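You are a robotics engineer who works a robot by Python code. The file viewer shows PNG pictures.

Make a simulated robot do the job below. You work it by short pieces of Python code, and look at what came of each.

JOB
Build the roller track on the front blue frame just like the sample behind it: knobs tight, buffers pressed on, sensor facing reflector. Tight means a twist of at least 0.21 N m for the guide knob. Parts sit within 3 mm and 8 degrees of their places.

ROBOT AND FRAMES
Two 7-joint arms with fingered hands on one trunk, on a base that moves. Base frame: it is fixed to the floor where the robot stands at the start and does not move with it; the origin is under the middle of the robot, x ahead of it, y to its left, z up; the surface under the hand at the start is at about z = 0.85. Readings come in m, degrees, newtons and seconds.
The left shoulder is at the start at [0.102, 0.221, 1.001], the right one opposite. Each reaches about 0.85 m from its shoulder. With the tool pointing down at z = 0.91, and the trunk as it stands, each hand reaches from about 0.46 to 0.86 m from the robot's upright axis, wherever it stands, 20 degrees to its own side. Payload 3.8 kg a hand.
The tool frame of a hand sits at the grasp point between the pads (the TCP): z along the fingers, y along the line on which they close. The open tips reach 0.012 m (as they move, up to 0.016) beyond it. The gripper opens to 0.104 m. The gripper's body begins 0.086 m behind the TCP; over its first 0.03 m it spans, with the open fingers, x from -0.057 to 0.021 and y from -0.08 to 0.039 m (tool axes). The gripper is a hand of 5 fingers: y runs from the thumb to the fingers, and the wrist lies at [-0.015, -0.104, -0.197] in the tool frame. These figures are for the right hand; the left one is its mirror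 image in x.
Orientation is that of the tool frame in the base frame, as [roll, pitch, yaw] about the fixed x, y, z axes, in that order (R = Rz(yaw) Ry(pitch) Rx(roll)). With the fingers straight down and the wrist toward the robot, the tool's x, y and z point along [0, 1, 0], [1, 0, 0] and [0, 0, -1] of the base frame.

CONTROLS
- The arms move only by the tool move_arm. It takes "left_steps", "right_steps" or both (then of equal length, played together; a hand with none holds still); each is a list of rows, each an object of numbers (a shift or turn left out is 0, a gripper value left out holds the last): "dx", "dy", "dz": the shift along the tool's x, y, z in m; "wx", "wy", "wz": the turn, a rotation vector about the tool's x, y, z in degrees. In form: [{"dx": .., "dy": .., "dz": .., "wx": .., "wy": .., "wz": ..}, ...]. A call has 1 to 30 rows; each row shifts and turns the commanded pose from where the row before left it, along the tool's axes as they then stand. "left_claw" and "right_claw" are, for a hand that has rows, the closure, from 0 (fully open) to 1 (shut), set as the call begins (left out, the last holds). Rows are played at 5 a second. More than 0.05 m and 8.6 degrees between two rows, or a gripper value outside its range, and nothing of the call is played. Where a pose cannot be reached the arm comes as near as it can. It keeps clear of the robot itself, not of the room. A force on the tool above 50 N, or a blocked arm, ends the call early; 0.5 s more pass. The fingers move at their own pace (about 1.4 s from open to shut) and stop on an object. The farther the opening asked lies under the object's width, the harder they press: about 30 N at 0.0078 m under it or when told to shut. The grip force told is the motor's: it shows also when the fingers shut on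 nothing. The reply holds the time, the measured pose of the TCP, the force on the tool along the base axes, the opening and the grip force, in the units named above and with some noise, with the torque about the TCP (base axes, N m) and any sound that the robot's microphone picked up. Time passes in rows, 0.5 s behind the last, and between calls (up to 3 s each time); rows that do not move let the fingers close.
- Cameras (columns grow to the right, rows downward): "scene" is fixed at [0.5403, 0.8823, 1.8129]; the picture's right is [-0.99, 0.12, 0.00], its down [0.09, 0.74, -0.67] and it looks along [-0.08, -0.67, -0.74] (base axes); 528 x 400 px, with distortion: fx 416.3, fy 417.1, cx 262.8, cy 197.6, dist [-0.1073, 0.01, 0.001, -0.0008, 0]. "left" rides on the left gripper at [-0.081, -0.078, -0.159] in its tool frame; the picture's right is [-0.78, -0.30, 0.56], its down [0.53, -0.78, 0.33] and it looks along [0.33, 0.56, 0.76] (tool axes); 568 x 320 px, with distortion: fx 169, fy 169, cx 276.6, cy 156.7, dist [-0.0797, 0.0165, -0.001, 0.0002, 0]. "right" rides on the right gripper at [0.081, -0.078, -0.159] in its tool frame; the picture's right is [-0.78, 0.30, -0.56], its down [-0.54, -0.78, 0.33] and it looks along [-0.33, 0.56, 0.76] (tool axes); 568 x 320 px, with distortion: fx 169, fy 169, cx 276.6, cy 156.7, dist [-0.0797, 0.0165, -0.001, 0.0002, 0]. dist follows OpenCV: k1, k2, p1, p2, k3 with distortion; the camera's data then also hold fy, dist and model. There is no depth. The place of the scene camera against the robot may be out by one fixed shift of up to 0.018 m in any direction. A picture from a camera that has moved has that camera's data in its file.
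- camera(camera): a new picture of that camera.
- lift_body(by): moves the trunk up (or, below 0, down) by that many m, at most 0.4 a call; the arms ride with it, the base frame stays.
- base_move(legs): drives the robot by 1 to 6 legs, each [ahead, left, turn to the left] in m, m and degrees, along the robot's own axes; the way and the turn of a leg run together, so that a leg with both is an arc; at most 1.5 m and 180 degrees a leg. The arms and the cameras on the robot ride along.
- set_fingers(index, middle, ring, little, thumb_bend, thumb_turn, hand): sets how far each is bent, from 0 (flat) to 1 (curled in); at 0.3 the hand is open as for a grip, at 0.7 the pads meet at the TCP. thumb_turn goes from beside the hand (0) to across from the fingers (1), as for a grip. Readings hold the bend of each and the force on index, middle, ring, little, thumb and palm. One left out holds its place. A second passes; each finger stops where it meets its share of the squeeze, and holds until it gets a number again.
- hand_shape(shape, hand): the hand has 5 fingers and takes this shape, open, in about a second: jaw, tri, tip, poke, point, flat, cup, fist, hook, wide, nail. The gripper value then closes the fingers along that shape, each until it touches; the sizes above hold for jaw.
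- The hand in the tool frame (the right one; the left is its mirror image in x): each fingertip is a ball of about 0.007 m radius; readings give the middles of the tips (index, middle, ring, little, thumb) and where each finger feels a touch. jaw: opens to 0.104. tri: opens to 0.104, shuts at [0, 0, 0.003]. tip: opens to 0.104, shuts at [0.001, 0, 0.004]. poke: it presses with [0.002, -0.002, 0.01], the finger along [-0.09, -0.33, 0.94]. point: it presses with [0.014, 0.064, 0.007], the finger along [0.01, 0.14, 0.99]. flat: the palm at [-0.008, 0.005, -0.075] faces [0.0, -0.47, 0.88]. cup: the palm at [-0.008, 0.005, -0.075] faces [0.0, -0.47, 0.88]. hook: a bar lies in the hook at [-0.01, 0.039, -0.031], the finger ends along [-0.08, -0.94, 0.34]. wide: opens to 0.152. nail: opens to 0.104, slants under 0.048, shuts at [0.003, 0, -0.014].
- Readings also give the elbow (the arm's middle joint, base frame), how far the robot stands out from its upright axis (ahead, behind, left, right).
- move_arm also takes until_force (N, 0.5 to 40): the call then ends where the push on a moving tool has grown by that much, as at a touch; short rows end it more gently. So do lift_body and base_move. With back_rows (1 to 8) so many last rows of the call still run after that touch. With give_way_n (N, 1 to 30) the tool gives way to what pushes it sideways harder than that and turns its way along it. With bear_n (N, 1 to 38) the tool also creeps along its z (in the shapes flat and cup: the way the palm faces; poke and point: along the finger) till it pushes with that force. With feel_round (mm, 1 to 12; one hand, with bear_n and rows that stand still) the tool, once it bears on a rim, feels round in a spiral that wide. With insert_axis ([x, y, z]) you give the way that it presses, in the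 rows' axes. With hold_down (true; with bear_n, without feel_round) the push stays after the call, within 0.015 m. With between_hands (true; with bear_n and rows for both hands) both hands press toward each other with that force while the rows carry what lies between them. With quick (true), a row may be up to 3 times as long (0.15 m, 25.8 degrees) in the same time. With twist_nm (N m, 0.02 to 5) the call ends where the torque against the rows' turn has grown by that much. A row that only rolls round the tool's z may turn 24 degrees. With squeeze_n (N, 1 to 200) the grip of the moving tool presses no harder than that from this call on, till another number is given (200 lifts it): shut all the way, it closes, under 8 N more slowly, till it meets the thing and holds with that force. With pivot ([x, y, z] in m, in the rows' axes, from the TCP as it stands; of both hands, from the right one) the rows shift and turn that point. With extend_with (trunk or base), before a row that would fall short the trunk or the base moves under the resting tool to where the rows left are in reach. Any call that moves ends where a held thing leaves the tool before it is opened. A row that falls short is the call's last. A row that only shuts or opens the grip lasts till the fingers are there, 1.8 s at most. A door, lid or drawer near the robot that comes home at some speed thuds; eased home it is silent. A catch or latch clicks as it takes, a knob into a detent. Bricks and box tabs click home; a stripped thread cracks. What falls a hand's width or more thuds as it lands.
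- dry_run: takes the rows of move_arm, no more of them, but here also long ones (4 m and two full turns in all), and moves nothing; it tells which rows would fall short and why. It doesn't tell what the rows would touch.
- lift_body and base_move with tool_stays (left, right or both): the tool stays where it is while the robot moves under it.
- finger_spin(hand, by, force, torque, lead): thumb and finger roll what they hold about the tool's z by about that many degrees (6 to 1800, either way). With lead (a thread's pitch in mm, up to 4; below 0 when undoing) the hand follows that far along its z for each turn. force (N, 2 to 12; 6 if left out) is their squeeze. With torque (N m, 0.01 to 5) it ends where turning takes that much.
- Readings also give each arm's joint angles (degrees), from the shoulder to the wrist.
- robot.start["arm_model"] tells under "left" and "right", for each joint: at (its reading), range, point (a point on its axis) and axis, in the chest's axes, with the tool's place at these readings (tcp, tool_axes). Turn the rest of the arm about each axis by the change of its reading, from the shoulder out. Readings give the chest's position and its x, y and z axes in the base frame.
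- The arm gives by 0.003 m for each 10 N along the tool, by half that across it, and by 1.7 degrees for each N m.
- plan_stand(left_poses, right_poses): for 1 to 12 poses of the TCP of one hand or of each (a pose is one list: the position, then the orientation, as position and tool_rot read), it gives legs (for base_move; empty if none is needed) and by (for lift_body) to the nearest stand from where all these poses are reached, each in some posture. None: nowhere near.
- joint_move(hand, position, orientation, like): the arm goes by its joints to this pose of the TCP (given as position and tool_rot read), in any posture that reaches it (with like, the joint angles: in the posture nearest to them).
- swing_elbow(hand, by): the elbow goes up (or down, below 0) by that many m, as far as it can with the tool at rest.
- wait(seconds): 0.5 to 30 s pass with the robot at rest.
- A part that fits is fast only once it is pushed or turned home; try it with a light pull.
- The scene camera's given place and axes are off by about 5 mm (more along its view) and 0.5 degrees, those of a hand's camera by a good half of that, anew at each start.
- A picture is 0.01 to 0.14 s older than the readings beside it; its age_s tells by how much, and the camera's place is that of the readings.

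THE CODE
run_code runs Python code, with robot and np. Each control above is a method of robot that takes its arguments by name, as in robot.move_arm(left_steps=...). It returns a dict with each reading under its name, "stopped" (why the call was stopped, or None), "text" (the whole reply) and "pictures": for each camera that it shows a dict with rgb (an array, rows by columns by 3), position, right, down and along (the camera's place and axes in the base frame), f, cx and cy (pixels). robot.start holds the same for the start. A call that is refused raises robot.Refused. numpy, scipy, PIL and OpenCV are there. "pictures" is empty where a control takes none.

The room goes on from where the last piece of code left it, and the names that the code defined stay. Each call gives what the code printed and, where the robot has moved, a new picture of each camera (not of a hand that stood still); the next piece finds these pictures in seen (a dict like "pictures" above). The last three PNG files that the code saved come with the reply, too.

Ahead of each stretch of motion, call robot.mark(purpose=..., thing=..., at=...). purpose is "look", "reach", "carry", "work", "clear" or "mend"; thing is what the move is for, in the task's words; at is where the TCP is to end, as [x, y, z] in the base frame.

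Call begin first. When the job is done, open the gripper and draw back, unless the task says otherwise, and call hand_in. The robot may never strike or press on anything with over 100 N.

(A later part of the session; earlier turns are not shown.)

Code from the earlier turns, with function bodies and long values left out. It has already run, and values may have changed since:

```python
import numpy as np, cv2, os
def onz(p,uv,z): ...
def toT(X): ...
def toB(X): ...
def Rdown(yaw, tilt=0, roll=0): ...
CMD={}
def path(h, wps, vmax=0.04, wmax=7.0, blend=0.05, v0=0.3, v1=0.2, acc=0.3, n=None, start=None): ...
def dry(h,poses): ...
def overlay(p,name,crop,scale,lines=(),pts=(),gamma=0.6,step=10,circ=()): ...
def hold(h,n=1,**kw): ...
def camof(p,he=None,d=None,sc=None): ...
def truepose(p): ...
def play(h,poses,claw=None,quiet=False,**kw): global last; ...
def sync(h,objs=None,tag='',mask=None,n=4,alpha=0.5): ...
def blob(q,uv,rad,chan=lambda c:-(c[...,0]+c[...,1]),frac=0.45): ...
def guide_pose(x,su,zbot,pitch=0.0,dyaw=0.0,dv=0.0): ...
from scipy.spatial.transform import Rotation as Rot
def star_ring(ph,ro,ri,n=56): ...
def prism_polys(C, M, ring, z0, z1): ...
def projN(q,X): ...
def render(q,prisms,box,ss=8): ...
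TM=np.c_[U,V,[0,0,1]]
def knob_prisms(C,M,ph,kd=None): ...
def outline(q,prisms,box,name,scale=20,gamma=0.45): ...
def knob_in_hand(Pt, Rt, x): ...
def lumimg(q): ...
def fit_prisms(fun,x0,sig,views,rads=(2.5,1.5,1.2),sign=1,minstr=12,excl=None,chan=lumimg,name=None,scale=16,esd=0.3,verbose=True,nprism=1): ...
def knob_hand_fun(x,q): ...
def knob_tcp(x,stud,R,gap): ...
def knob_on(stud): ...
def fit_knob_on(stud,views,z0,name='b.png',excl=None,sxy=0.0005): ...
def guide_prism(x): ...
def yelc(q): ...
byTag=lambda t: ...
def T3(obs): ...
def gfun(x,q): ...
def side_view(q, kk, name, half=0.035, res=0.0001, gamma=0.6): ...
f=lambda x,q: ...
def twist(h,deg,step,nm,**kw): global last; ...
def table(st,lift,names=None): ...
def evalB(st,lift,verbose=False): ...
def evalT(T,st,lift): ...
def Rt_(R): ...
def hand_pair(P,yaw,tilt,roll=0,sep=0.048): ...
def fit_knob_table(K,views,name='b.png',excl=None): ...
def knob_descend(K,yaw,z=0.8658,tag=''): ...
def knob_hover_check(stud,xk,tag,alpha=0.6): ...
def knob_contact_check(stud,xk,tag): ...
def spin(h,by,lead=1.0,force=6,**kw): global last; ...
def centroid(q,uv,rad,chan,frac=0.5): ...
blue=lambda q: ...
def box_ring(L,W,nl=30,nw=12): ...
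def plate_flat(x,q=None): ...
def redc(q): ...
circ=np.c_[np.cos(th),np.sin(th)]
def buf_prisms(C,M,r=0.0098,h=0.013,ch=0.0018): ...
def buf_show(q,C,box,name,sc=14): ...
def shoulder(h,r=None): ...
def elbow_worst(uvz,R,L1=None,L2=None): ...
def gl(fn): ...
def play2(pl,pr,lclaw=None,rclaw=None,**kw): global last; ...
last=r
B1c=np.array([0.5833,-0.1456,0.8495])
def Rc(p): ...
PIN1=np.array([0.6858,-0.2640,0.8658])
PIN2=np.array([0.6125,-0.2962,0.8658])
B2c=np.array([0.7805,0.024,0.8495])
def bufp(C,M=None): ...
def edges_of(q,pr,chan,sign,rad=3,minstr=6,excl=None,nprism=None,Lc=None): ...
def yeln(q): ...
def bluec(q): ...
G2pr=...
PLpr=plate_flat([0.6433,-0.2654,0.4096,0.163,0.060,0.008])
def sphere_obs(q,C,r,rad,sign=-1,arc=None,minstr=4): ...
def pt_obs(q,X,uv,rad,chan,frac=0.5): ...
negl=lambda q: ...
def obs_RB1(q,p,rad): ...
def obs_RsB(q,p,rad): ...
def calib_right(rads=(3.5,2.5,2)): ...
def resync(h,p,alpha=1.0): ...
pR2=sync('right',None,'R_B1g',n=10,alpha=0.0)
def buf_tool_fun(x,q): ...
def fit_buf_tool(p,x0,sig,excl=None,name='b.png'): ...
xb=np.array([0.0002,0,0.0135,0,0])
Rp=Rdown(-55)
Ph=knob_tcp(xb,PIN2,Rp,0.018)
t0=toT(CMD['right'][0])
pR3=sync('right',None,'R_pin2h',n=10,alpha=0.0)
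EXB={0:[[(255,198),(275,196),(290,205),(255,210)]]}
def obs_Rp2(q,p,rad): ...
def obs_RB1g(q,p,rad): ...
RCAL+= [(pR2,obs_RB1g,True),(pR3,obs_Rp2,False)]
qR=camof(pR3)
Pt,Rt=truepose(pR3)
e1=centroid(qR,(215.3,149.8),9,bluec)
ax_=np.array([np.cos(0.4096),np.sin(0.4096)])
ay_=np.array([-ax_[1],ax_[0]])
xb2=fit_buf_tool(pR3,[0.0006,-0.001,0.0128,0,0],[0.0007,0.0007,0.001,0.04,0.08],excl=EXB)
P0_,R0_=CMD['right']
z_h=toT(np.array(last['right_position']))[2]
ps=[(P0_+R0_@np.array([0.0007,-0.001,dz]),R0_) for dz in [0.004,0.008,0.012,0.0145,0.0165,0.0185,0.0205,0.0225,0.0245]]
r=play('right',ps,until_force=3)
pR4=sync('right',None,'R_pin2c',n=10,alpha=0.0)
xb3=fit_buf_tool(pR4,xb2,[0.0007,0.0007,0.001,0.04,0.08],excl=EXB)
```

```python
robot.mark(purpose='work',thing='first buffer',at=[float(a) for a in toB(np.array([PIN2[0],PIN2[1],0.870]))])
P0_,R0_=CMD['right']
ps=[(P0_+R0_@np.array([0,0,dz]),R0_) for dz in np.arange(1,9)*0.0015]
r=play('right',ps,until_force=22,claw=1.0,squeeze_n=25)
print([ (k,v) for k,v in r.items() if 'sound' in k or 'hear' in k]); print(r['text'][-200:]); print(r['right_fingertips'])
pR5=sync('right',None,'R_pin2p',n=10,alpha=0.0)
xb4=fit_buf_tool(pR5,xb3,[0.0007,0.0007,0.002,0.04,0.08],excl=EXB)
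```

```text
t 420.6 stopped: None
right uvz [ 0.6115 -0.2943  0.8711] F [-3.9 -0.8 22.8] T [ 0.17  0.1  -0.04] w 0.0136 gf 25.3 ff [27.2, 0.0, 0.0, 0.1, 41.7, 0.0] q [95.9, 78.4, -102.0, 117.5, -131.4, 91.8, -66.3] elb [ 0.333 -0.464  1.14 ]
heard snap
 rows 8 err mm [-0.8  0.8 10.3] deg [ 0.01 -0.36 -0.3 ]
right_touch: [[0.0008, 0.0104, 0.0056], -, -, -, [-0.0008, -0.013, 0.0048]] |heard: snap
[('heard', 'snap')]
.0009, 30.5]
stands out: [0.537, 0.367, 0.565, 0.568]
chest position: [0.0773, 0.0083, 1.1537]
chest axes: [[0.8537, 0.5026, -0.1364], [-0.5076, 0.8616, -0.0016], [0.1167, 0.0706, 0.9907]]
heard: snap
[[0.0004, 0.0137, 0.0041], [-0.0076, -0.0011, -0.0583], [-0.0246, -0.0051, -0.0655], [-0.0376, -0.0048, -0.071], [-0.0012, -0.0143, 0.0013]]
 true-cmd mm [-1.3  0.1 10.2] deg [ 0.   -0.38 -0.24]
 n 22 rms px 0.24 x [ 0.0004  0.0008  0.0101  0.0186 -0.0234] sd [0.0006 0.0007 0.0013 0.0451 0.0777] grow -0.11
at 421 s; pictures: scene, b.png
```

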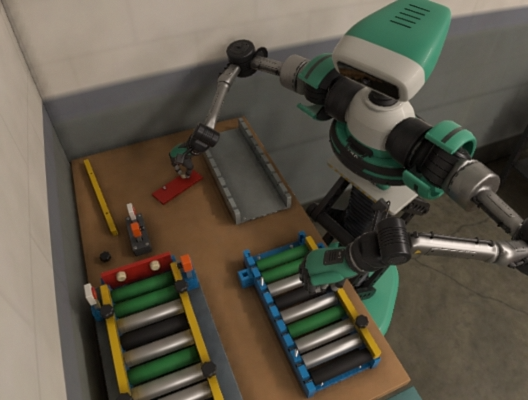

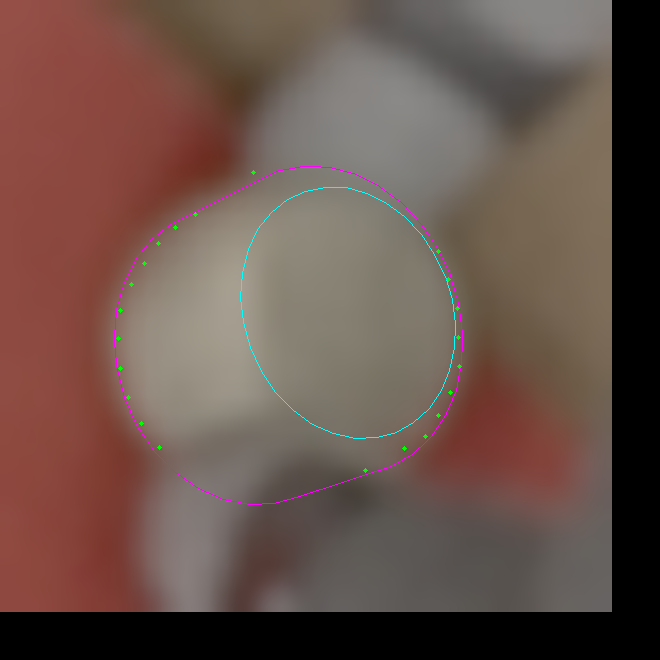

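```python
robot.mark(purpose='clear',thing='first buffer',at=[float(a) for a in toB(np.array([PIN2[0],PIN2[1],0.92]))])
P0_,R0_=CMD['right']
r=play('right',[(P0_+R0_@np.array([0,0,-dz]),R0_) for dz in (0.005,0.009)])
P0_,R0_=CMD['right']
r=play('right',[(P0_+R0_@np.array([0,0,-0.001]),R0_)]*2,claw=0.66)
robot.mark(purpose='reach',thing='second buffer',at=[float(a) for a in toB(B2c+[0,0,0.013])])
t0=toT(CMD['right'][0]); Rk=Rdown(12)
ps=path('right',[(t0+[0.002,0.005,0.06],None),((0.68,-0.08,0.985),Rdown(-10)),((0.765,0.012,0.975),Rk),((B2c[0]-0.003,B2c[1]-0.002,0.915),Rk)],blend=0.04,v0=0.25,v1=0.15)
print(len(ps),dry('right',ps+[(toB(B2c+[0,0,0.013]),Rk)])[:60])
for P_,R_ in ps: print(np.round(toT(P_),3), 'knuckle',np.round(toT(P_+R_@np.array([0.0,0.058,-0.035])),3),'curled',np.round(toT(P_+R_@np.array([-0.05,0.03,-0.045])),3),'cam',np.round(toT(P_+R_@np.array([0.081,-0.078,-0.159])),3))
```

```text
t 421.1 stopped: None
right uvz [ 0.6116 -0.2948  0.8713] F [-1.9  1.   4. ] T [ 0.04 -0.   -0.07] w 0.0134 gf 25.2 ff [24.3, 0.1, 0.1, 0.0, 28.4, 0.1] q [96.0, 78.6, -101.7, 117.7, -131.1, 92.2, -66.7] elb [ 0.333 -0.463  1.138]
 rows 2 err mm [-0.8  0.3  1.5] deg [ 0.08  0.06 -0.2 ]
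right_touch: [[0.0011, 0.0103, 0.0038], -, -, -, [-0.0004, -0.0107, 0.0028]]
t 422.0 stopped: None
right uvz [ 0.6119 -0.2966  0.8717] F [ 0.  -0.2  3. ] T [0.02 0.   0.  ] w 0.0219 gf 0.1 ff [0.0, 0.0, 0.1, 0.0, 2.8, 0.0] q [96.0, 78.6, -101.7, 117.6, -131.1, 92.2, -67.0] elb [ 0.334 -0.466  1.141]
 rows 2 err mm [-0.4 -1.5  0.9] deg [-0.11  0.16 -0.1 ]
right_touch: [-, -, -, -, [0.0027, -0.0194, 0.0078]]
16 every row is in reach
right fingertips at the last pose, as 
[ 0.613 -0.294  0.88 ] knuckle [ 0.646 -0.342  0.915] curled [ 0.589 -0.348  0.925] cam [ 0.634 -0.184  1.039]
[ 0.613 -0.293  0.902] knuckle [ 0.647 -0.34   0.937] curled [ 0.59  -0.346  0.947] cam [ 0.635 -0.182  1.061]
[ 0.618 -0.279  0.928] knuckle [ 0.652 -0.326  0.963] curled [ 0.595 -0.333  0.973] cam [ 0.638 -0.168  1.087]
[ 0.626 -0.254  0.94 ] knuckle [ 0.665 -0.297  0.975] curled [ 0.609 -0.31   0.985] cam [ 0.632 -0.142  1.099]
[ 0.635 -0.223  0.948] knuckle [ 0.679 -0.26   0.983] curled [ 0.626 -0.28   0.993] cam [ 0.629 -0.111  1.107]
[ 0.645 -0.191  0.956] knuckle [ 0.693 -0.224  0.991] curled [ 0.642 -0.25   1.001] cam [ 0.626 -0.081  1.115]
[ 0.655 -0.16   0.964] knuckle [ 0.707 -0.186  0.999] curled [ 0.659 -0.218  1.009] cam [ 0.623 -0.052  1.123]
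[ 0.665 -0.128  0.973] knuckle [ 0.719 -0.148  1.008] curled [ 0.676 -0.186  1.018] cam [ 0.62  -0.025  1.132]
[ 0.676 -0.097  0.98 ] knuckle [ 0.732 -0.111  1.015] curled [ 0.693 -0.153  1.025] cam [ 0.619 -0.     1.139]
[ 0.693 -0.067  0.983] knuckle [ 0.751 -0.074  1.018] curled [ 0.717 -0.121  1.028] cam [0.626 0.022 1.142]
[ 0.718 -0.039  0.981] knuckle [ 0.776 -0.039  1.016] curled [ 0.748 -0.089  1.026] cam [0.64  0.043 1.14 ]
[ 0.744 -0.011  0.977] knuckle [ 0.802 -0.004  1.012] curled [ 0.78  -0.057  1.022] cam [0.657 0.061 1.136]
[0.764 0.01  0.963] knuckle [0.821 0.022 0.998] curled [ 0.804 -0.032  1.008] cam [0.671 0.073 1.122]
[0.773 0.018 0.937] knuckle [0.83  0.03  0.972] curled [ 0.813 -0.024  0.982] cam [0.68  0.081 1.096]
[0.776 0.021 0.921] knuckle [0.833 0.033 0.956] curled [ 0.816 -0.022  0.966] cam [0.683 0.084 1.08 ]
[0.778 0.022 0.915] knuckle [0.834 0.034 0.95 ] curled [ 0.817 -0.021  0.96 ] cam [0.684 0.085 1.074]
at 422 s; pictures: scene, right
```

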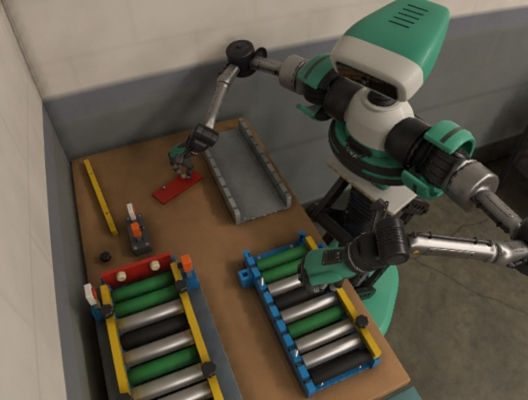

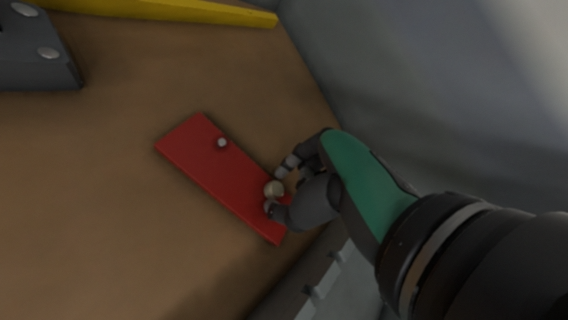

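```python
pR6=sync('right',None,'R_pin2o',n=10,alpha=0.0); qR=camof(pR6)
print(last['right_fingertips'], last['right_position'], last['right_tool_rot'])
outline(qR,PLpr+[prism_polys(toB(PIN1),TM,0.004*circ,-0.008,0)],(145,105,305,255),'a.png',7,0.6)
def plate_free(x,q=None):
    M=TM@Rot.from_rotvec([0,0,x[2]]).as_matrix()@Rot.from_rotvec([x[4],x[5],0]).as_matrix()
    return [prism_polys(toB(np.array([x[0],x[1],x[3]])),M,box_ring(0.163,0.060),0,x[6])]
for p_ in [pR3,pR4,pR6]:
    p2=dict(p_); p2.pop('d',None)
    fit_prisms(plate_free,[0.6433,-0.2654,0.4096,0.8495,0,0,0.008],[0.004,0.004,0.02,0.005,0.08,0.03,0.0003],[camof(p2)],sign=-1,chan=redc,minstr=8,excl={0:[[(255,165),(320,150),(320,235),(277,226),(255,200)]]},rads=(3,2),esd=0.5)
```

```text
true-cmd mm [-0.2 -2.3  0.5] deg [-0.09  0.16 -0.1 ]
[[0.0007, 0.0183, 0.0035], [-0.0076, -0.0011, -0.0583], [-0.0246, -0.0051, -0.0655], [-0.0367, -0.005, -0.071], [-0.0011, -0.0171, 0.0018]] [0.6685, -0.1246, 0.8717] [180.0, 0.2, 50.2]
 n 64 rms px 0.37 x [ 0.6419 -0.2666  0.4073  0.851  -0.0289  0.0132  0.0081] sd [0.0006 0.0003 0.0066 0.001  0.0315 0.023  0.0003] grow 0.07
 n 62 rms px 0.35 x [ 0.6425 -0.2652  0.4051  0.8509 -0.0139  0.0153  0.0081] sd [0.0006 0.0003 0.0072 0.0009 0.0264 0.0229 0.0003] grow 0.05
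 n 62 rms px 0.36 x [ 0.6423 -0.2661  0.4117  0.8512 -0.0173  0.0027  0.0081] sd [0.0006 0.0003 0.0067 0.0008 0.0275 0.0212 0.0003] grow 0.06
at 422 s; pictures: a.png
```

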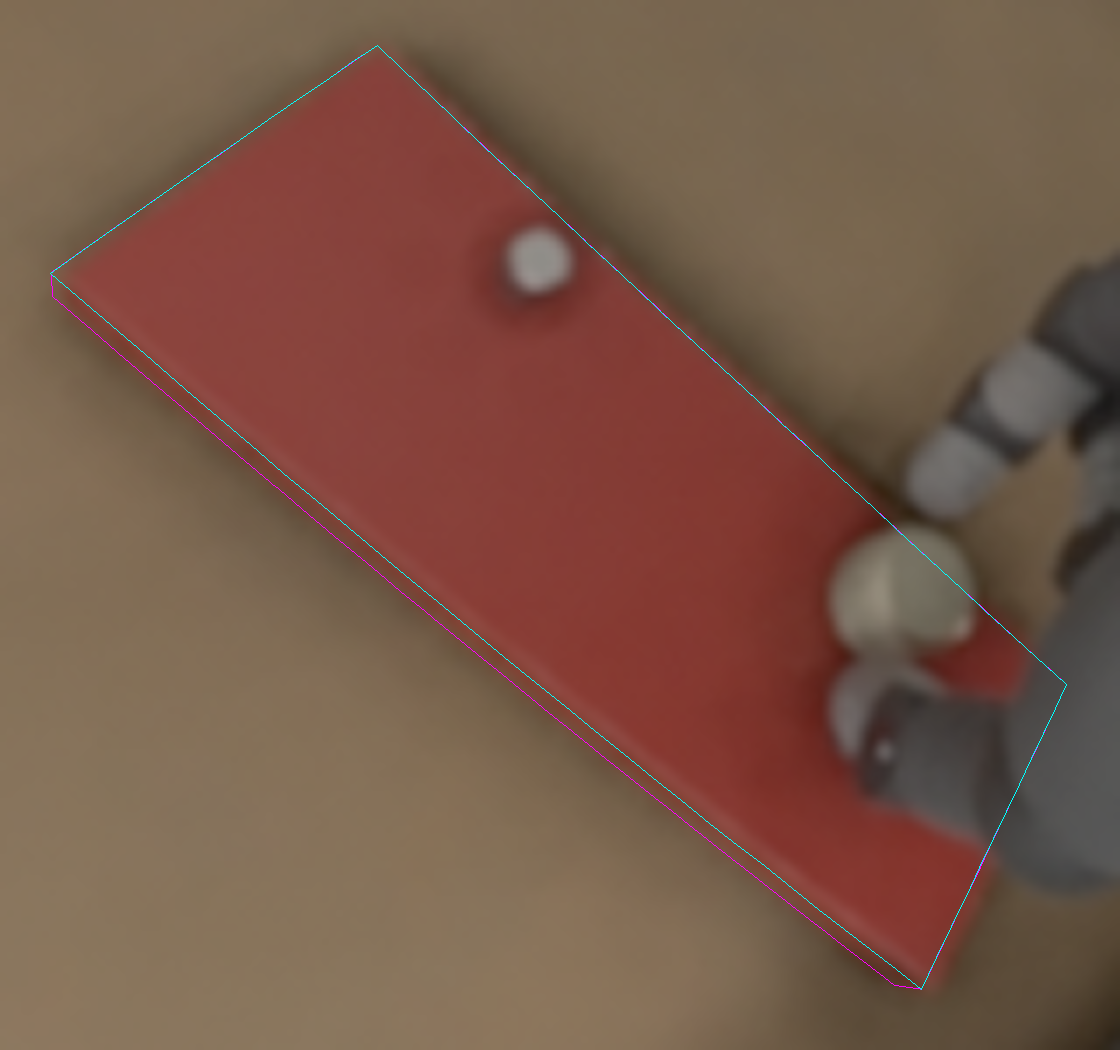

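```python
r=play('right',ps,claw=0.66)
pR7=sync('right',None,'R_B2',n=10,alpha=0.0)
qR=camof(pR7)
def fit_buf_table(q,C,name='b.png'):
    x=fit_prisms(lambda x,q: bufp(toB(np.array([C[0]+x[0],C[1]+x[1],0.8495]))),[0,0],[0.004,0.004],[q],sign=-1,chan=bluec,minstr=4,name=name,nprism=2,rads=(4,2.5,1.5),esd=0.5)
    return np.array([C[0]+x[0],C[1]+x[1],0.8495])
B2m=fit_buf_table(qR,B2c); print(B2m, r['right_fingertips'])
```

```text
t 425.7 stopped: None
right uvz [0.7768 0.0217 0.9125] F [ 0.9  1.3 -0.2] T [0.02 0.03 0.  ] w 0.0338 gf 0.0 ff [0.0, 0.0, 0.0, 0.0, 0.1, 0.0] q [96.2, 30.5, -93.2, 70.0, -118.1, 60.0, -128.5] elb [ 0.464 -0.265  1.141]
 rows 16 err mm [-0.7 -0.3 -2.5] deg [ 0.06  0.22 -0.1 ]
 true-cmd mm [ 0.3 -0.4 -2.1] deg [ 0.03  0.2  -0.04]
 n 34 rms px 0.32 x [0.0001 0.0007] sd [0.0003 0.0003] grow -0.38
[0.7806 0.0247 0.8495] [[0.0, 0.0244, 0.0043], [-0.0082, -0.0036, -0.0469], [-0.0253, -0.0068, -0.055], [-0.0365, -0.0085, -0.0621], [0.0004, -0.0249, 0.0036]]
at 426 s; pictures: scene, right, b.png
```

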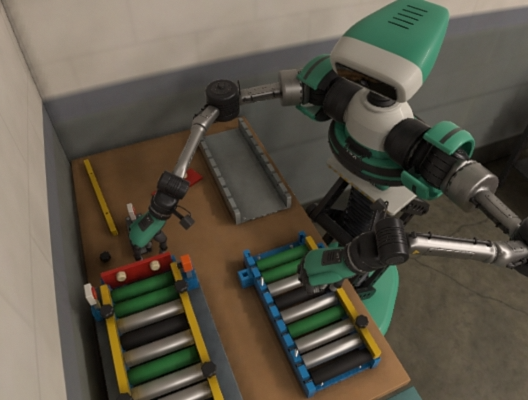

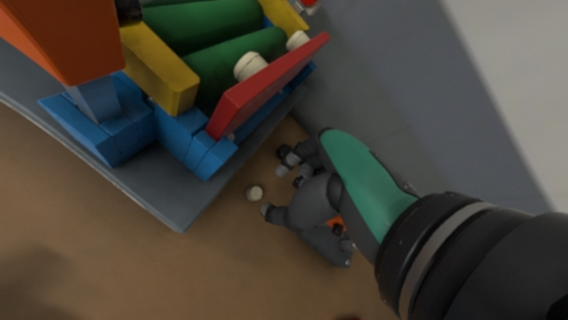

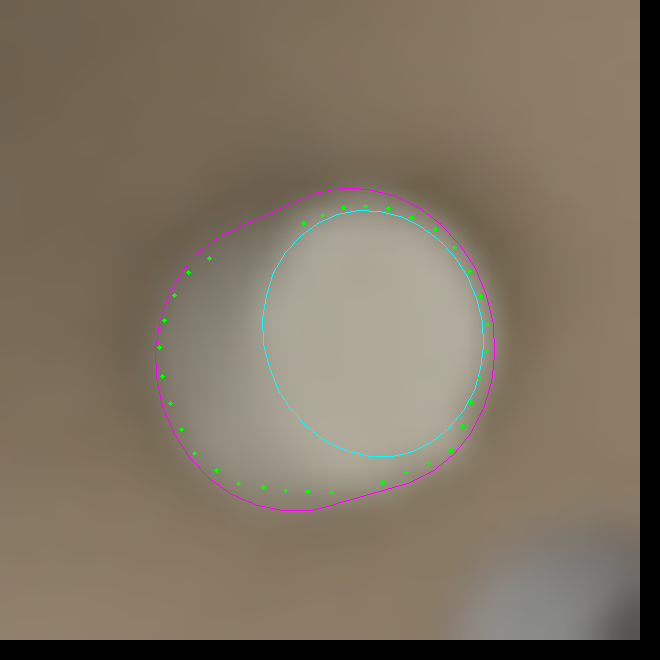

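```python
resync('right',pR7,0.6)
Pg=np.array([B2m[0],B2m[1],0.8638])-toT(Rk@np.array([0.0003,-0.0005,0]))
ps=path('right',[(Pg+[0,0,0.025],Rk),(Pg,Rk)],vmax=0.014,blend=0.012)
r=play('right',ps,until_force=3)
pR8=sync('right',None,'R_B2g',n=10,alpha=0.0)
zb=toT(truepose(pR8)[0])[2]-0.8495
xb=fit_buf_tool(pR8,[0,0,zb,0,0],[0.003,0.003,0.0005,0.002,0.002])
overlay(camof(pR7),'a.png',(190,10,340,160),7,gamma=0.7,step=10)
```

```text
resync mm [ 0.3 -0.4 -2.1] deg [ 0.03  0.2  -0.04]
t 428.4 stopped: None
right uvz [0.7807 0.0227 0.8661] F [-0.  -0.5 -0.8] T [ 0.01 -0.   -0.03] w 0.0338 gf 0.0 ff [0.0, 0.1, 0.0, 0.0, 0.0, 0.1] q [92.1, 28.8, -95.0, 67.3, -121.5, 55.3, -126.2] elb [ 0.464 -0.256  1.115]
 rows 7 err mm [-0.5 -1.8  2.3] deg [-0.06 -0.22 -0.2 ]
 true-cmd mm [-0.1 -1.7  1.9] deg [-0.1  -0.23 -0.19]
 n 36 rms px 0.35 x [ 0.0002  0.0006  0.0163 -0.      0.    ] sd [0.0004 0.0004 0.0005 0.002  0.002 ] grow -0.22
at 428 s; pictures: scene, right, b.png, a.png
```

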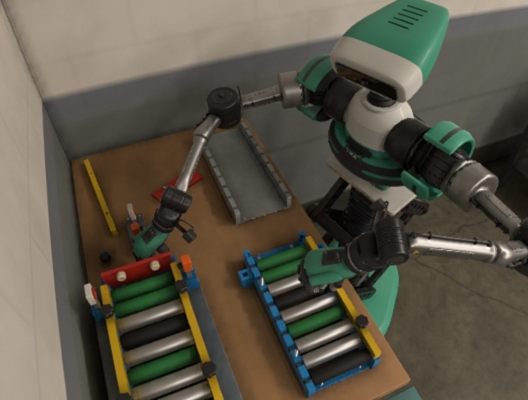

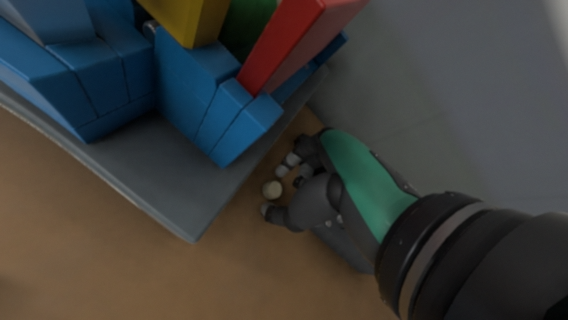

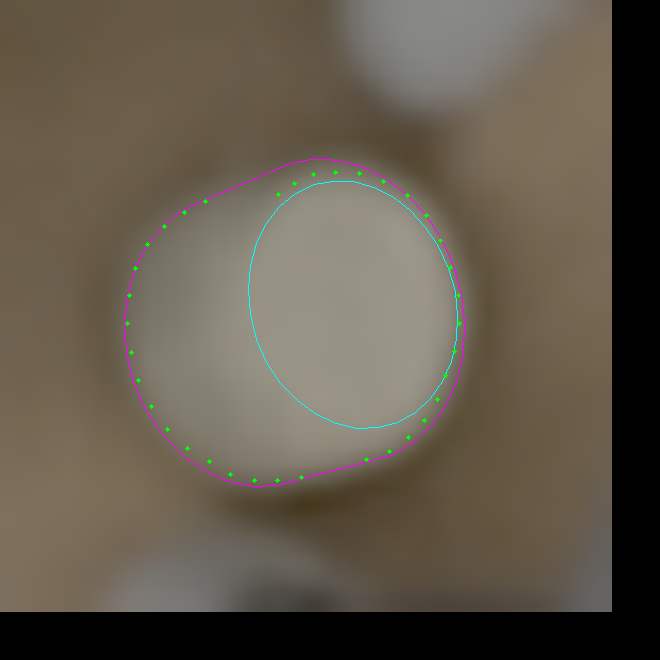

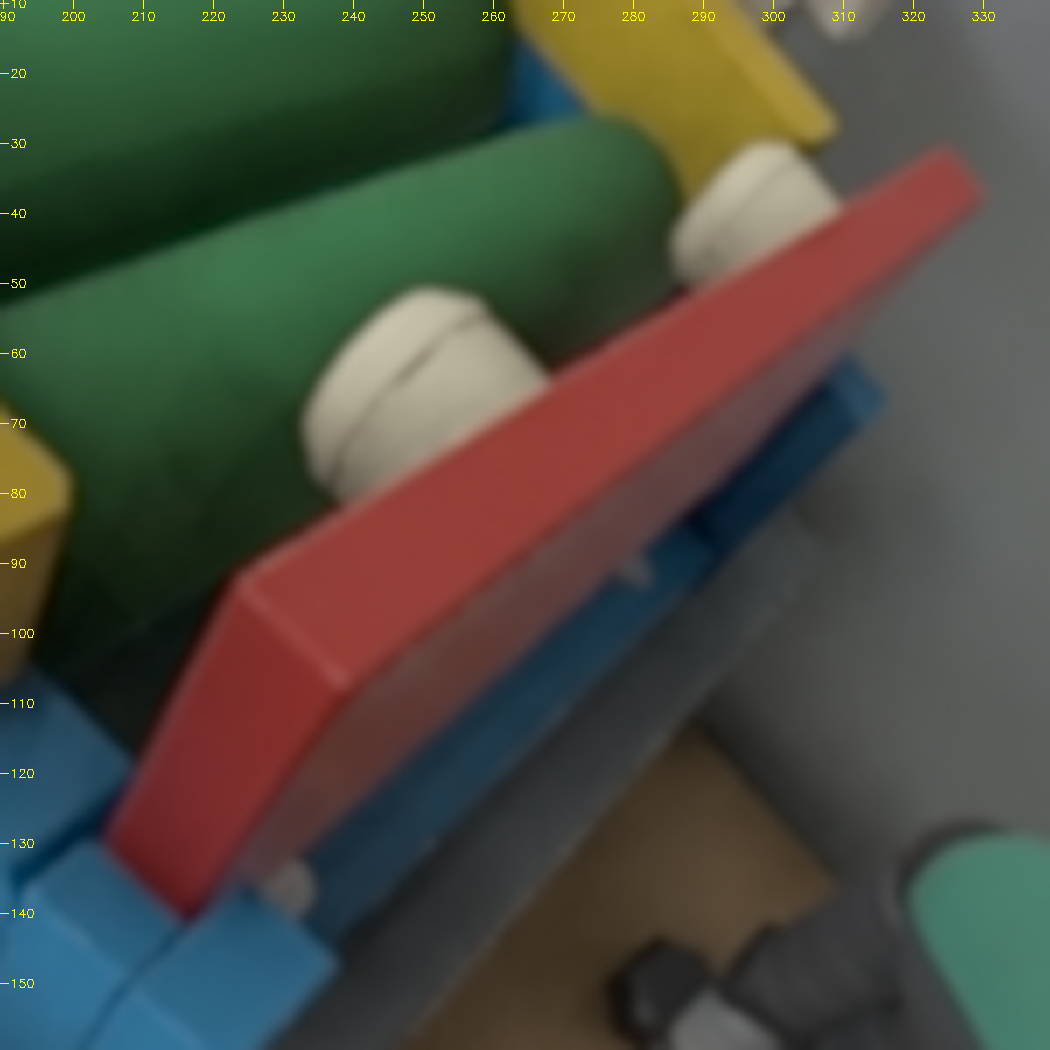

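```python
P0_,R0_=CMD['right']
r=play('right',[(P0_+R0_@np.array([0,0.0005,0.003]),R0_)])
r=hold('right',1,claw=1.0,squeeze_n=14)
zb=toT(np.array(r['right_position']))[2]-0.8495; print(zb,r['right_fingertips'])
robot.mark(purpose='carry',thing='second buffer',at=[float(a) for a in toB(PIN1+[0,0,0.005])])
PIN1=np.array([0.686,-0.2642,0.8658])
xb=np.array([0.0003,-0.0003,zb,0,0])
Rp=Rdown(-45); Ph=knob_tcp(xb,PIN1,Rp,0.022)
t0=toT(CMD['right'][0])
ps=path('right',[(t0+[-0.006,-0.002,0.06],None),((0.735,-0.005,0.965),Rdown(6)),((0.685,-0.12,0.965),Rdown(-22)),(Ph+[0,0.012,0.012],Rp),(Ph,Rp)],blend=0.035,v0=0.2,v1=0.15)
print(len(ps),dry('right',ps)[:60])
for P_,R_ in ps: print(np.round(toT(P_),3), 'knuckle',np.round(toT(P_+R_@np.array([0.0,0.053,-0.035])),3),'curled',np.round(toT(P_+R_@np.array([-0.055,0.035,-0.045])),3),'cam',np.round(toT(P_+R_@np.array([0.081,-0.078,-0.159])),3))
```

```text
t 428.9 stopped: None
right uvz [0.7813 0.0234 0.8632] F [-0.4 -0.5  1. ] T [ 0.01 -0.02  0.01] w 0.0343 gf 0.1 ff [1.3, 0.0, 0.0, 0.1, 0.1, 0.1] q [91.9, 28.6, -95.1, 66.8, -121.6, 55.0, -126.3] elb [ 0.465 -0.256  1.114]
 rows 1 err mm [-0.4 -1.3  2.4] deg [-0.06 -0.22 -0.2 ]
right_touch: [[0.0033, 0.0267, 0.0126], -, -, -, -]
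t 429.6 stopped: None
right uvz [0.7811 0.0232 0.8622] F [1.4 0.6 3.4] T [ 0.04 -0.06  0.  ] w 0.0145 gf 0.5 ff [4.2, 0.1, 0.0, 0.1, 0.7, 0.0] q [91.9, 28.5, -95.0, 66.7, -121.7, 54.8, -126.2] elb [ 0.465 -0.256  1.114]
 rows 1 err mm [-0.6 -1.4  1.4] deg [ 0.01 -0.51 -0.1 ]
left_mean force: [-0.2, -0.14, -0.44] |right_mean force: [0.83, -0.09, 2.01] |right_touch: [[0.002, 0.0169, 0.0123], -, -, -, [0.0013, -0.0117, 0.0034]]
0.012699999999999934 [[0.0005, 0.0156, 0.0058], [-0.0082, -0.0036, -0.0469], [-0.0253, -0.0068, -0.055], [-0.0365, -0.0085, -0.0621], [0.0, -0.0195, 0.0029]]
15 every row is in reach
right fingertips at the last pose, as 
[0.781 0.024 0.868] knuckle [0.833 0.035 0.903] curled [ 0.827 -0.022  0.913] cam [0.688 0.087 1.027]
[0.779 0.024 0.887] knuckle [0.831 0.035 0.922] curled [ 0.825 -0.023  0.932] cam [0.686 0.087 1.046]
[0.773 0.02  0.916] knuckle [0.824 0.031 0.951] curled [ 0.818 -0.026  0.961] cam [0.679 0.083 1.075]
[0.753 0.007 0.945] knuckle [0.806 0.015 0.98 ] curled [ 0.796 -0.042  0.99 ] cam [0.664 0.076 1.104]
[ 0.733 -0.015  0.962] knuckle [ 0.786 -0.011  0.997] curled [ 0.772 -0.067  1.007] cam [0.649 0.06  1.121]
[ 0.72  -0.039  0.965] knuckle [ 0.773 -0.041  1.   ] curled [ 0.753 -0.095  1.01 ] cam [0.646 0.045 1.124]
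[ 0.709 -0.066  0.965] knuckle [ 0.761 -0.074  1.   ] curled [ 0.735 -0.125  1.01 ] cam [0.644 0.026 1.124]
[ 0.697 -0.093  0.965] knuckle [ 0.748 -0.107  1.   ] curled [ 0.716 -0.155  1.01 ] cam [0.643 0.006 1.124]
[ 0.689 -0.12   0.962] knuckle [ 0.738 -0.139  0.997] curled [ 0.701 -0.184  1.007] cam [ 0.646 -0.015  1.121]
[ 0.685 -0.155  0.951] knuckle [ 0.732 -0.18   0.986] curled [ 0.69  -0.22   0.996] cam [ 0.655 -0.047  1.11 ]
[ 0.686 -0.19   0.937] knuckle [ 0.729 -0.22   0.972] curled [ 0.684 -0.255  0.982] cam [ 0.666 -0.079  1.096]
[ 0.686 -0.225  0.923] knuckle [ 0.726 -0.259  0.958] curled [ 0.677 -0.29   0.968] cam [ 0.679 -0.113  1.082]
[ 0.686 -0.247  0.914] knuckle [ 0.723 -0.284  0.949] curled [ 0.672 -0.31   0.959] cam [ 0.688 -0.134  1.073]
[ 0.686 -0.261  0.904] knuckle [ 0.723 -0.298  0.939] curled [ 0.672 -0.324  0.949] cam [ 0.688 -0.148  1.063]
[ 0.686 -0.265  0.9  ] knuckle [ 0.723 -0.302  0.936] curled [ 0.672 -0.328  0.946] cam [ 0.688 -0.152  1.06 ]
at 430 s; pictures: scene, right
```

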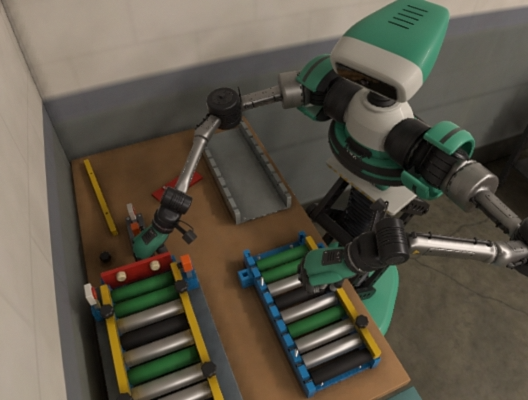

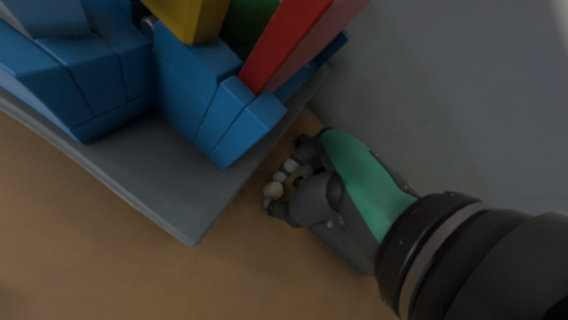

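```python
P0_,R0_=CMD['right']
r=play('right',[(P0_+R0_@np.array([0,0,-0.0025]),R0_)]*3,claw=1.0,squeeze_n=14)
print(r['right_fingertips'])
pR9=sync('right',None,'R_B2c',n=10,alpha=0.0)
xb=fit_buf_tool(pR9,[0.0003,-0.0005,0.0135,0,0],[0.001,0.001,0.0015,0.05,0.08],excl=EXB)
```

```text
t 430.7 stopped: None
right uvz [0.7812 0.0227 0.8644] F [-0.3  0.2  0.2] T [-0.01  0.02 -0.03] w 0.0134 gf 14.0 ff [14.3, 0.0, 0.1, 0.0, 13.9, 0.0] q [92.0, 28.5, -95.0, 66.7, -121.4, 55.1, -126.5] elb [ 0.468 -0.256  1.118]
 rows 3 err mm [-0.5 -2.   1.1] deg [-0.13 -0.33 -0.2 ]
left_mean force: [0.05, -0.14, -0.57] |right_mean force: [0.14, 0.18, -0.28] |right_touch: [[0.0002, 0.0078, 0.0033], -, -, -, [0.0001, -0.0128, 0.0033]]
[[0.0006, 0.0114, 0.0034], [-0.0074, -0.0027, -0.0547], [-0.0249, -0.0062, -0.0631], [-0.0362, -0.0063, -0.0677], [-0.0001, -0.0175, 0.0026]]
 true-cmd mm [-0.2 -2.   1.1] deg [-0.15 -0.28 -0.12]
 n 28 rms px 0.45 x [-0.0002 -0.0007  0.0138 -0.0395  0.0525] sd [0.0007 0.0006 0.0011 0.063  0.0824] grow -0.15
at 431 s; pictures: scene, b.png
```

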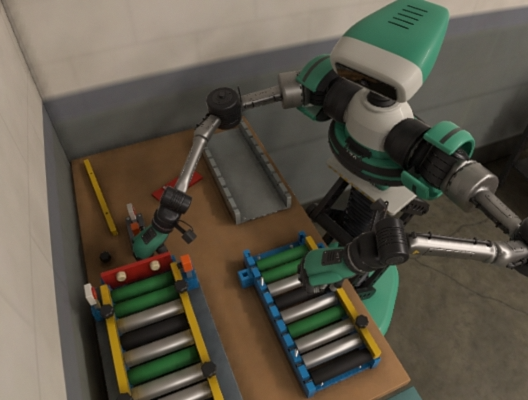

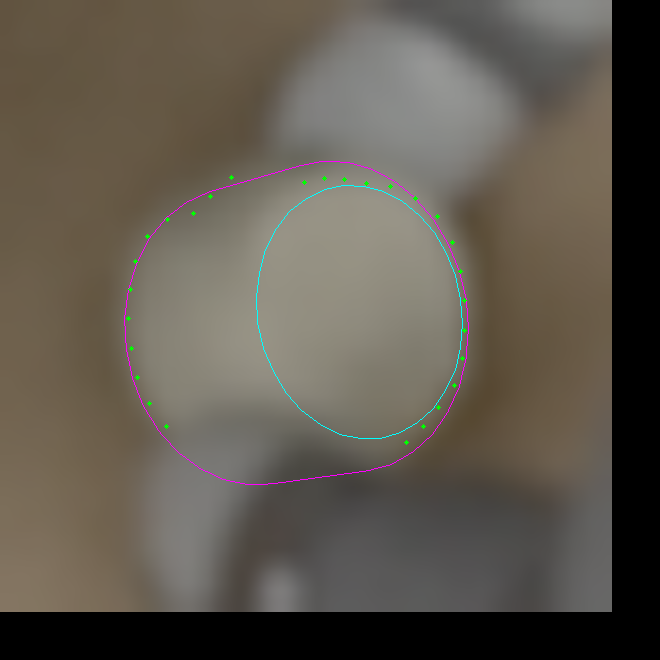

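```python
xb=np.array([0.0,-0.0012,0.0135,0,0])
Ph=knob_tcp(xb,PIN1,Rp,0.022)
t0=toT(CMD['right'][0])
ps=path('right',[(t0+[-0.006,-0.002,0.06],None),((0.735,-0.005,0.965),Rdown(6)),((0.685,-0.12,0.965),Rdown(-22)),(Ph+[0,0.012,0.012],Rp),(Ph,Rp)],blend=0.035,v0=0.2,v1=0.15)
r=play('right',ps)
pR10=sync('right',None,'R_pin1h',n=10,alpha=0.0)
xb2=fit_buf_tool(pR10,xb,[0.0007,0.0007,0.001,0.05,0.08],excl=EXB)
qR=camof(pR10)
outline(qR,[prism_polys(toB(PIN1),TM,0.004*circ,-0.008,0)]+PLpr,(200,140,330,290),'a.png',7,0.6);
```

```text
t 434.3 stopped: None
right uvz [ 0.6864 -0.2683  0.9002] F [ 1.   0.7 -0.6] T [0.03 0.02 0.  ] w 0.0133 gf 13.7 ff [14.3, 0.0, 0.1, 0.0, 13.8, 0.0] q [96.5, 69.3, -96.7, 104.4, -129.4, 87.1, -80.7] elb [ 0.374 -0.435  1.14 ]
 rows 15 err mm [-0.4 -3.3 -1.1] deg [ 0.07 -0.35 -0.1 ]
right_touch: [[0.0011, 0.0082, 0.003], -, -, -, [0.0011, -0.0118, 0.0028]]
 true-cmd mm [-1.  -2.8 -1.3] deg [ 0.1  -0.29 -0.11]
 n 13 rms px 0.19 x [ 0.0004 -0.0003  0.0133  0.0114 -0.0015] sd [0.0005 0.0007 0.0009 0.0487 0.0617] grow 0.01
at 434 s; pictures: scene, right, b.png, a.png
```

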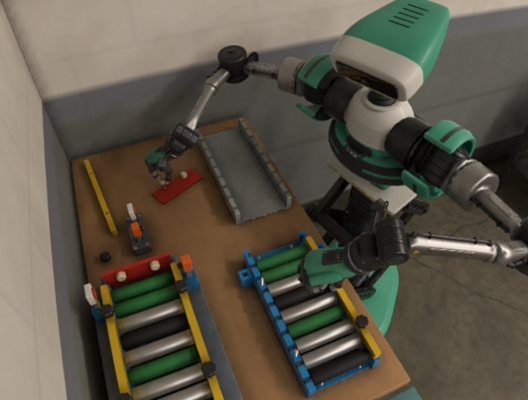

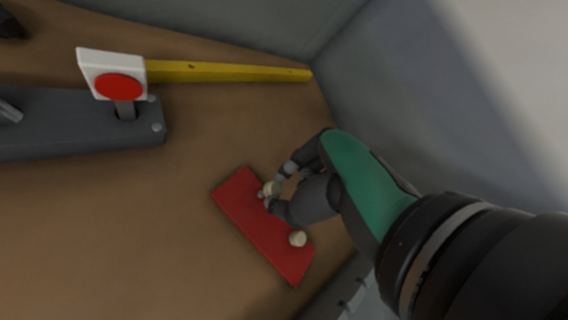

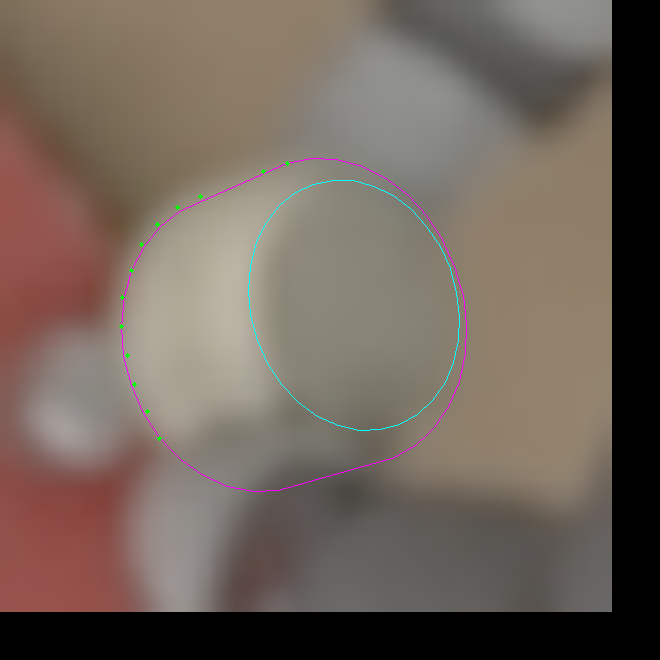

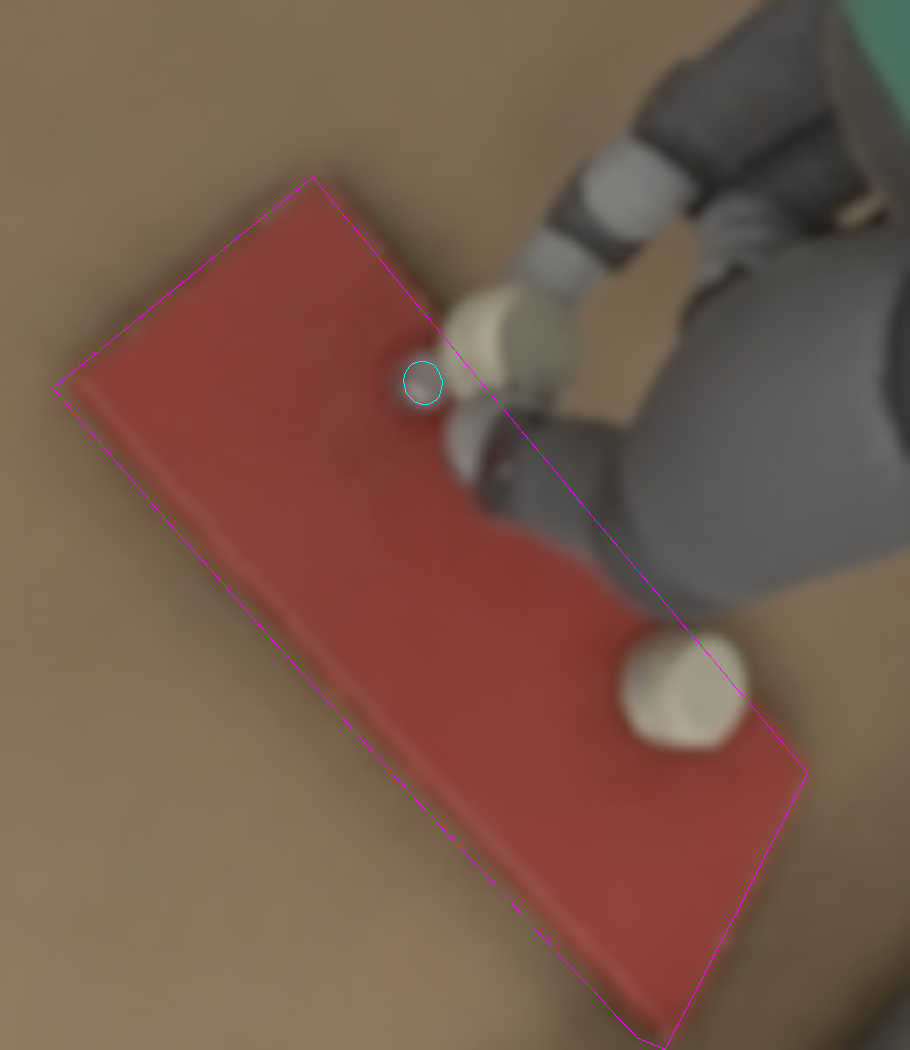

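```python
xp=fit_prisms(plate_free,[0.6433,-0.2654,0.4096,0.8505,0,0,0.008],[0.004,0.004,0.02,0.003,0.003,0.003,0.0003],[qR],sign=-1,chan=redc,minstr=8,excl={0:[[(258,178),(320,150),(320,243),(300,250),(255,200)]]},rads=(3,2),esd=0.5)
Mp=Rot.from_rotvec([0,0,xp[2]]).as_matrix(); Pt,Rt=truepose(pR10)
pin1=np.array([xp[0],xp[1],xp[3]+0.0163])+Mp@np.array([0.040,-0.016,0]); pin2=np.array([xp[0],xp[1],xp[3]+0.008])+Mp@np.array([-0.040,-0.016,0])
print(projN(qR,toB(pin1)),'pin in tool',Rt.T@(toB(pin1)-Pt))
print('ray',Rt.T@(np.ravel(onz(qR,(260.1,194.4),pin1[2]))-Pt))
xx=fit_prisms(lambda x,q: bufp(toB(pin2+x)),[0,0,0],[0.0004,0.0004,0.004],[qR],sign=-1,chan=bluec,minstr=4,name='b.png',nprism=2,rads=(3,2,1.5),esd=0.5)
# sample: plate thickness and buffer length
q7=camof(pR7); c1=toT(np.ravel(onz(q7,(223.3,92.6),1.0165))); c2=toT(np.ravel(onz(q7,(238.7,107.3),1.0165))); c3=toT(np.ravel(onz(q7,(324.5,30.3),1.0165))); c4=toT(np.ravel(onz(q7,(330.3,37.3),1.0165)))
print(c1,c2,c3,c4,np.linalg.norm(c1-c2),np.linalg.norm(c3-c4),np.linalg.norm(c1-c3))
```

```text
n 70 rms px 0.43 x [ 0.6434 -0.2668  0.4115  0.8502  0.0004  0.0001  0.008 ] sd [0.0002 0.0004 0.0038 0.0009 0.003  0.0029 0.0003] grow 0.0
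[[260.8878 193.4709]] pin in tool [ 0.002  -0.0013  0.0335]
ray [ 0.0025 -0.0029  0.0335]
 n 36 rms px 0.37 x [-0.0002  0.      0.0007] sd [0.0003 0.0004 0.0006] grow -0.09
[0.7333 0.1054 1.0165] [0.7336 0.0968 1.0165] [0.889  0.1063 1.0165] [0.8893 0.0974 1.0165] 0.00861581184155726 0.008973579824029455 0.15567664180287252
at 434 s; pictures: b.png
```

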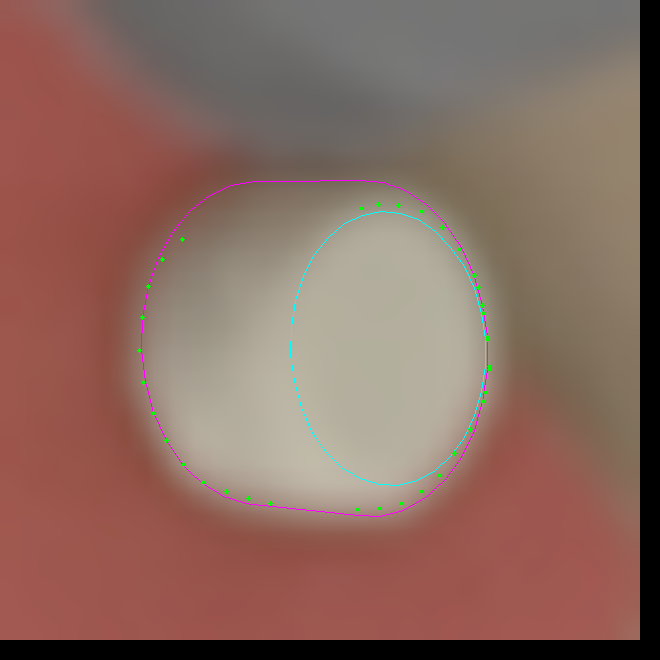

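```python
P0_,R0_=CMD['right']; z_h=toT(np.array(last['right_position']))[2]
sh=toB(np.array([0.0004,0.0013,0]))
ps=[(P0_+sh+R0_@np.array([0,0,dz]),R0_) for dz in [0.005,0.010,0.015,0.018,0.020,0.022,0.024,0.026,0.028]]
r=play('right',ps,until_force=3)
print('went down',z_h-toT(np.array(r['right_position']))[2], r.get('heard'))
pR11=sync('right',None,'R_pin1c',n=10,alpha=0.0)
xb3=fit_buf_tool(pR11,xb2,[0.0007,0.0007,0.001,0.04,0.08],excl=EXB)
```

```text
t 436.5 stopped: stopped in row 9 (right hand): the force on the tool changed by as much as was asked; the commanded pose now lies on the row's line, as far along as the tool got
right uvz [ 0.6857 -0.263   0.878 ] F [ 0.  -0.2  0.3] T [ 0.05 -0.01  0.02] w 0.0134 gf 14.0 ff [14.1, 0.0, 0.0, 0.0, 13.6, 0.0] q [96.3, 68.1, -100.0, 103.3, -130.4, 84.5, -78.4] elb [ 0.376 -0.433  1.141]
 rows 9 err mm [-1.5  0.8  0. ] deg [ 0.07 -0.35 -0.1 ]
right_touch: [[0.0008, 0.0077, 0.0031], -, -, -, [0.0019, -0.0119, 0.0019]]
went down 0.022199999999999998 None
 true-cmd mm [-0.9  0.2  0. ] deg [ 0.1  -0.34 -0.09]
 n 22 rms px 0.21 x [ 0.0001 -0.0003  0.013   0.0192 -0.0263] sd [0.0005 0.0005 0.0008 0.0389 0.0615] grow -0.02
at 437 s; pictures: scene, right, b.png
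```

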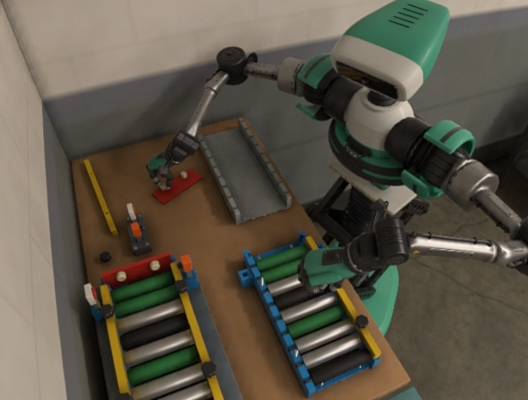

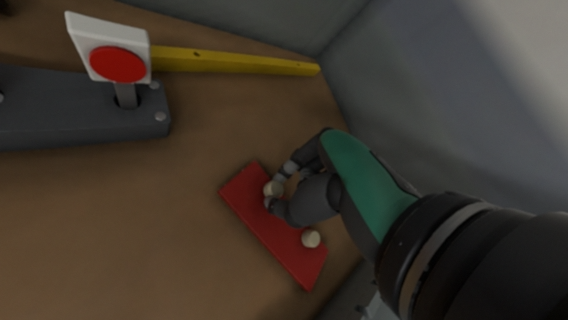

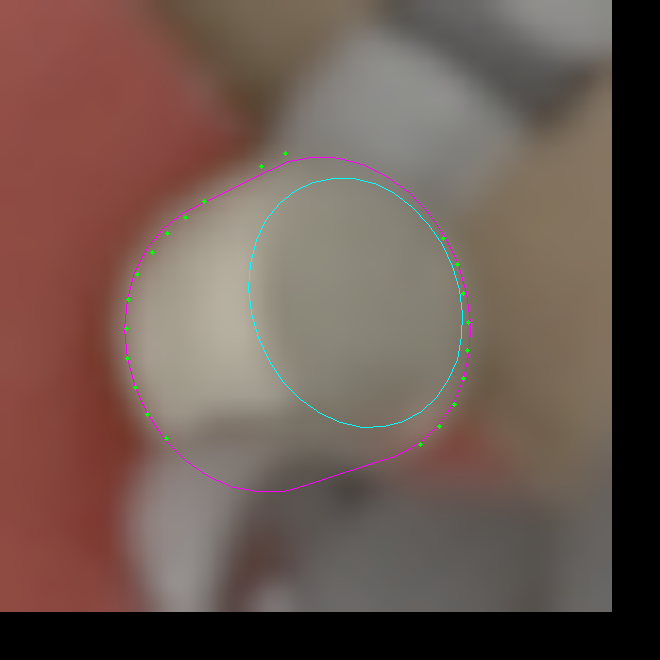

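```python
def pin_in_tool(p,s,ex):
    q_=camof(p)
    xp=fit_prisms(plate_free,[0.6433,-0.2654,0.4096,0.8505,0,0,0.0085],[0.004,0.004,0.02,0.003,0.003,0.003,0.0003],[q_],sign=-1,chan=redc,minstr=8,excl={0:[ex]},rads=(3,2),esd=0.5,name='a.png')
    Mp=Rot.from_rotvec([0,0,xp[2]]).as_matrix(); Pt,Rt=truepose(p)
    pin=np.array([xp[0],xp[1],xp[3]+0.0165])+Mp@np.array([s,-0.0155,0])
    print('pin',pin.round(4),'in tool',(Rt.T@(toB(pin)-Pt)).round(4)); return Rt.T@(toB(pin)-Pt)
a=pin_in_tool(pR11,0.040,[(262,172),(330,150),(330,248),(310,250),(258,200)])
a=pin_in_tool(pR10,0.040,[(258,178),(320,150),(320,243),(300,250),(255,200)])
a=pin_in_tool(pR4,-0.040,[(255,165),(320,150),(320,235),(277,226),(255,200)]); print(fit_buf_tool(pR4,xb,[0.0007,0.0007,0.001,0.04,0.08],excl=EXB))
a=pin_in_tool(pR11,0.040,[(262,172),(330,150),(330,248),(310,250),(258,200)])
```

```text
n 59 rms px 0.42 x [ 0.643  -0.2658  0.4115  0.8498  0.0005  0.0001  0.0085] sd [0.0003 0.0005 0.0038 0.0008 0.003  0.0029 0.0003] grow 0.0
pin [ 0.6858 -0.264   0.8663] in tool [-0.0007 -0.0001  0.0117]
 n 70 rms px 0.43 x [ 0.6434 -0.2668  0.4113  0.8498  0.0004  0.0002  0.0085] sd [0.0002 0.0004 0.0038 0.0009 0.003  0.0029 0.0003] grow -0.01
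pin [ 0.6863 -0.265   0.8663] in tool [ 0.0021 -0.0017  0.0337]
 n 62 rms px 0.35 x [ 0.6422 -0.2653  0.4094  0.8505  0.0001  0.0003  0.0086] sd [0.0003 0.0003 0.0034 0.0008 0.003  0.003  0.0003] grow 0.03
pin [ 0.6116 -0.2955  0.867 ] in tool [0.0003 0.0005 0.0052]
 n 25 rms px 0.49 x [-0.0001  0.0002  0.0128  0.0033 -0.0038] sd [0.0005 0.0007 0.001  0.0386 0.0628] grow -0.05
[-0.0001  0.0002  0.0128  0.0033 -0.0038]
 n 59 rms px 0.42 x [ 0.643  -0.2658  0.4115  0.8498  0.0005  0.0001  0.0085] sd [0.0003 0.0005 0.0038 0.0008 0.003  0.0029 0.0003] grow 0.0
pin [ 0.6858 -0.264   0.8663] in tool [-0.0007 -0.0001  0.0117]
at 437 s; pictures: b.png, a.png
```

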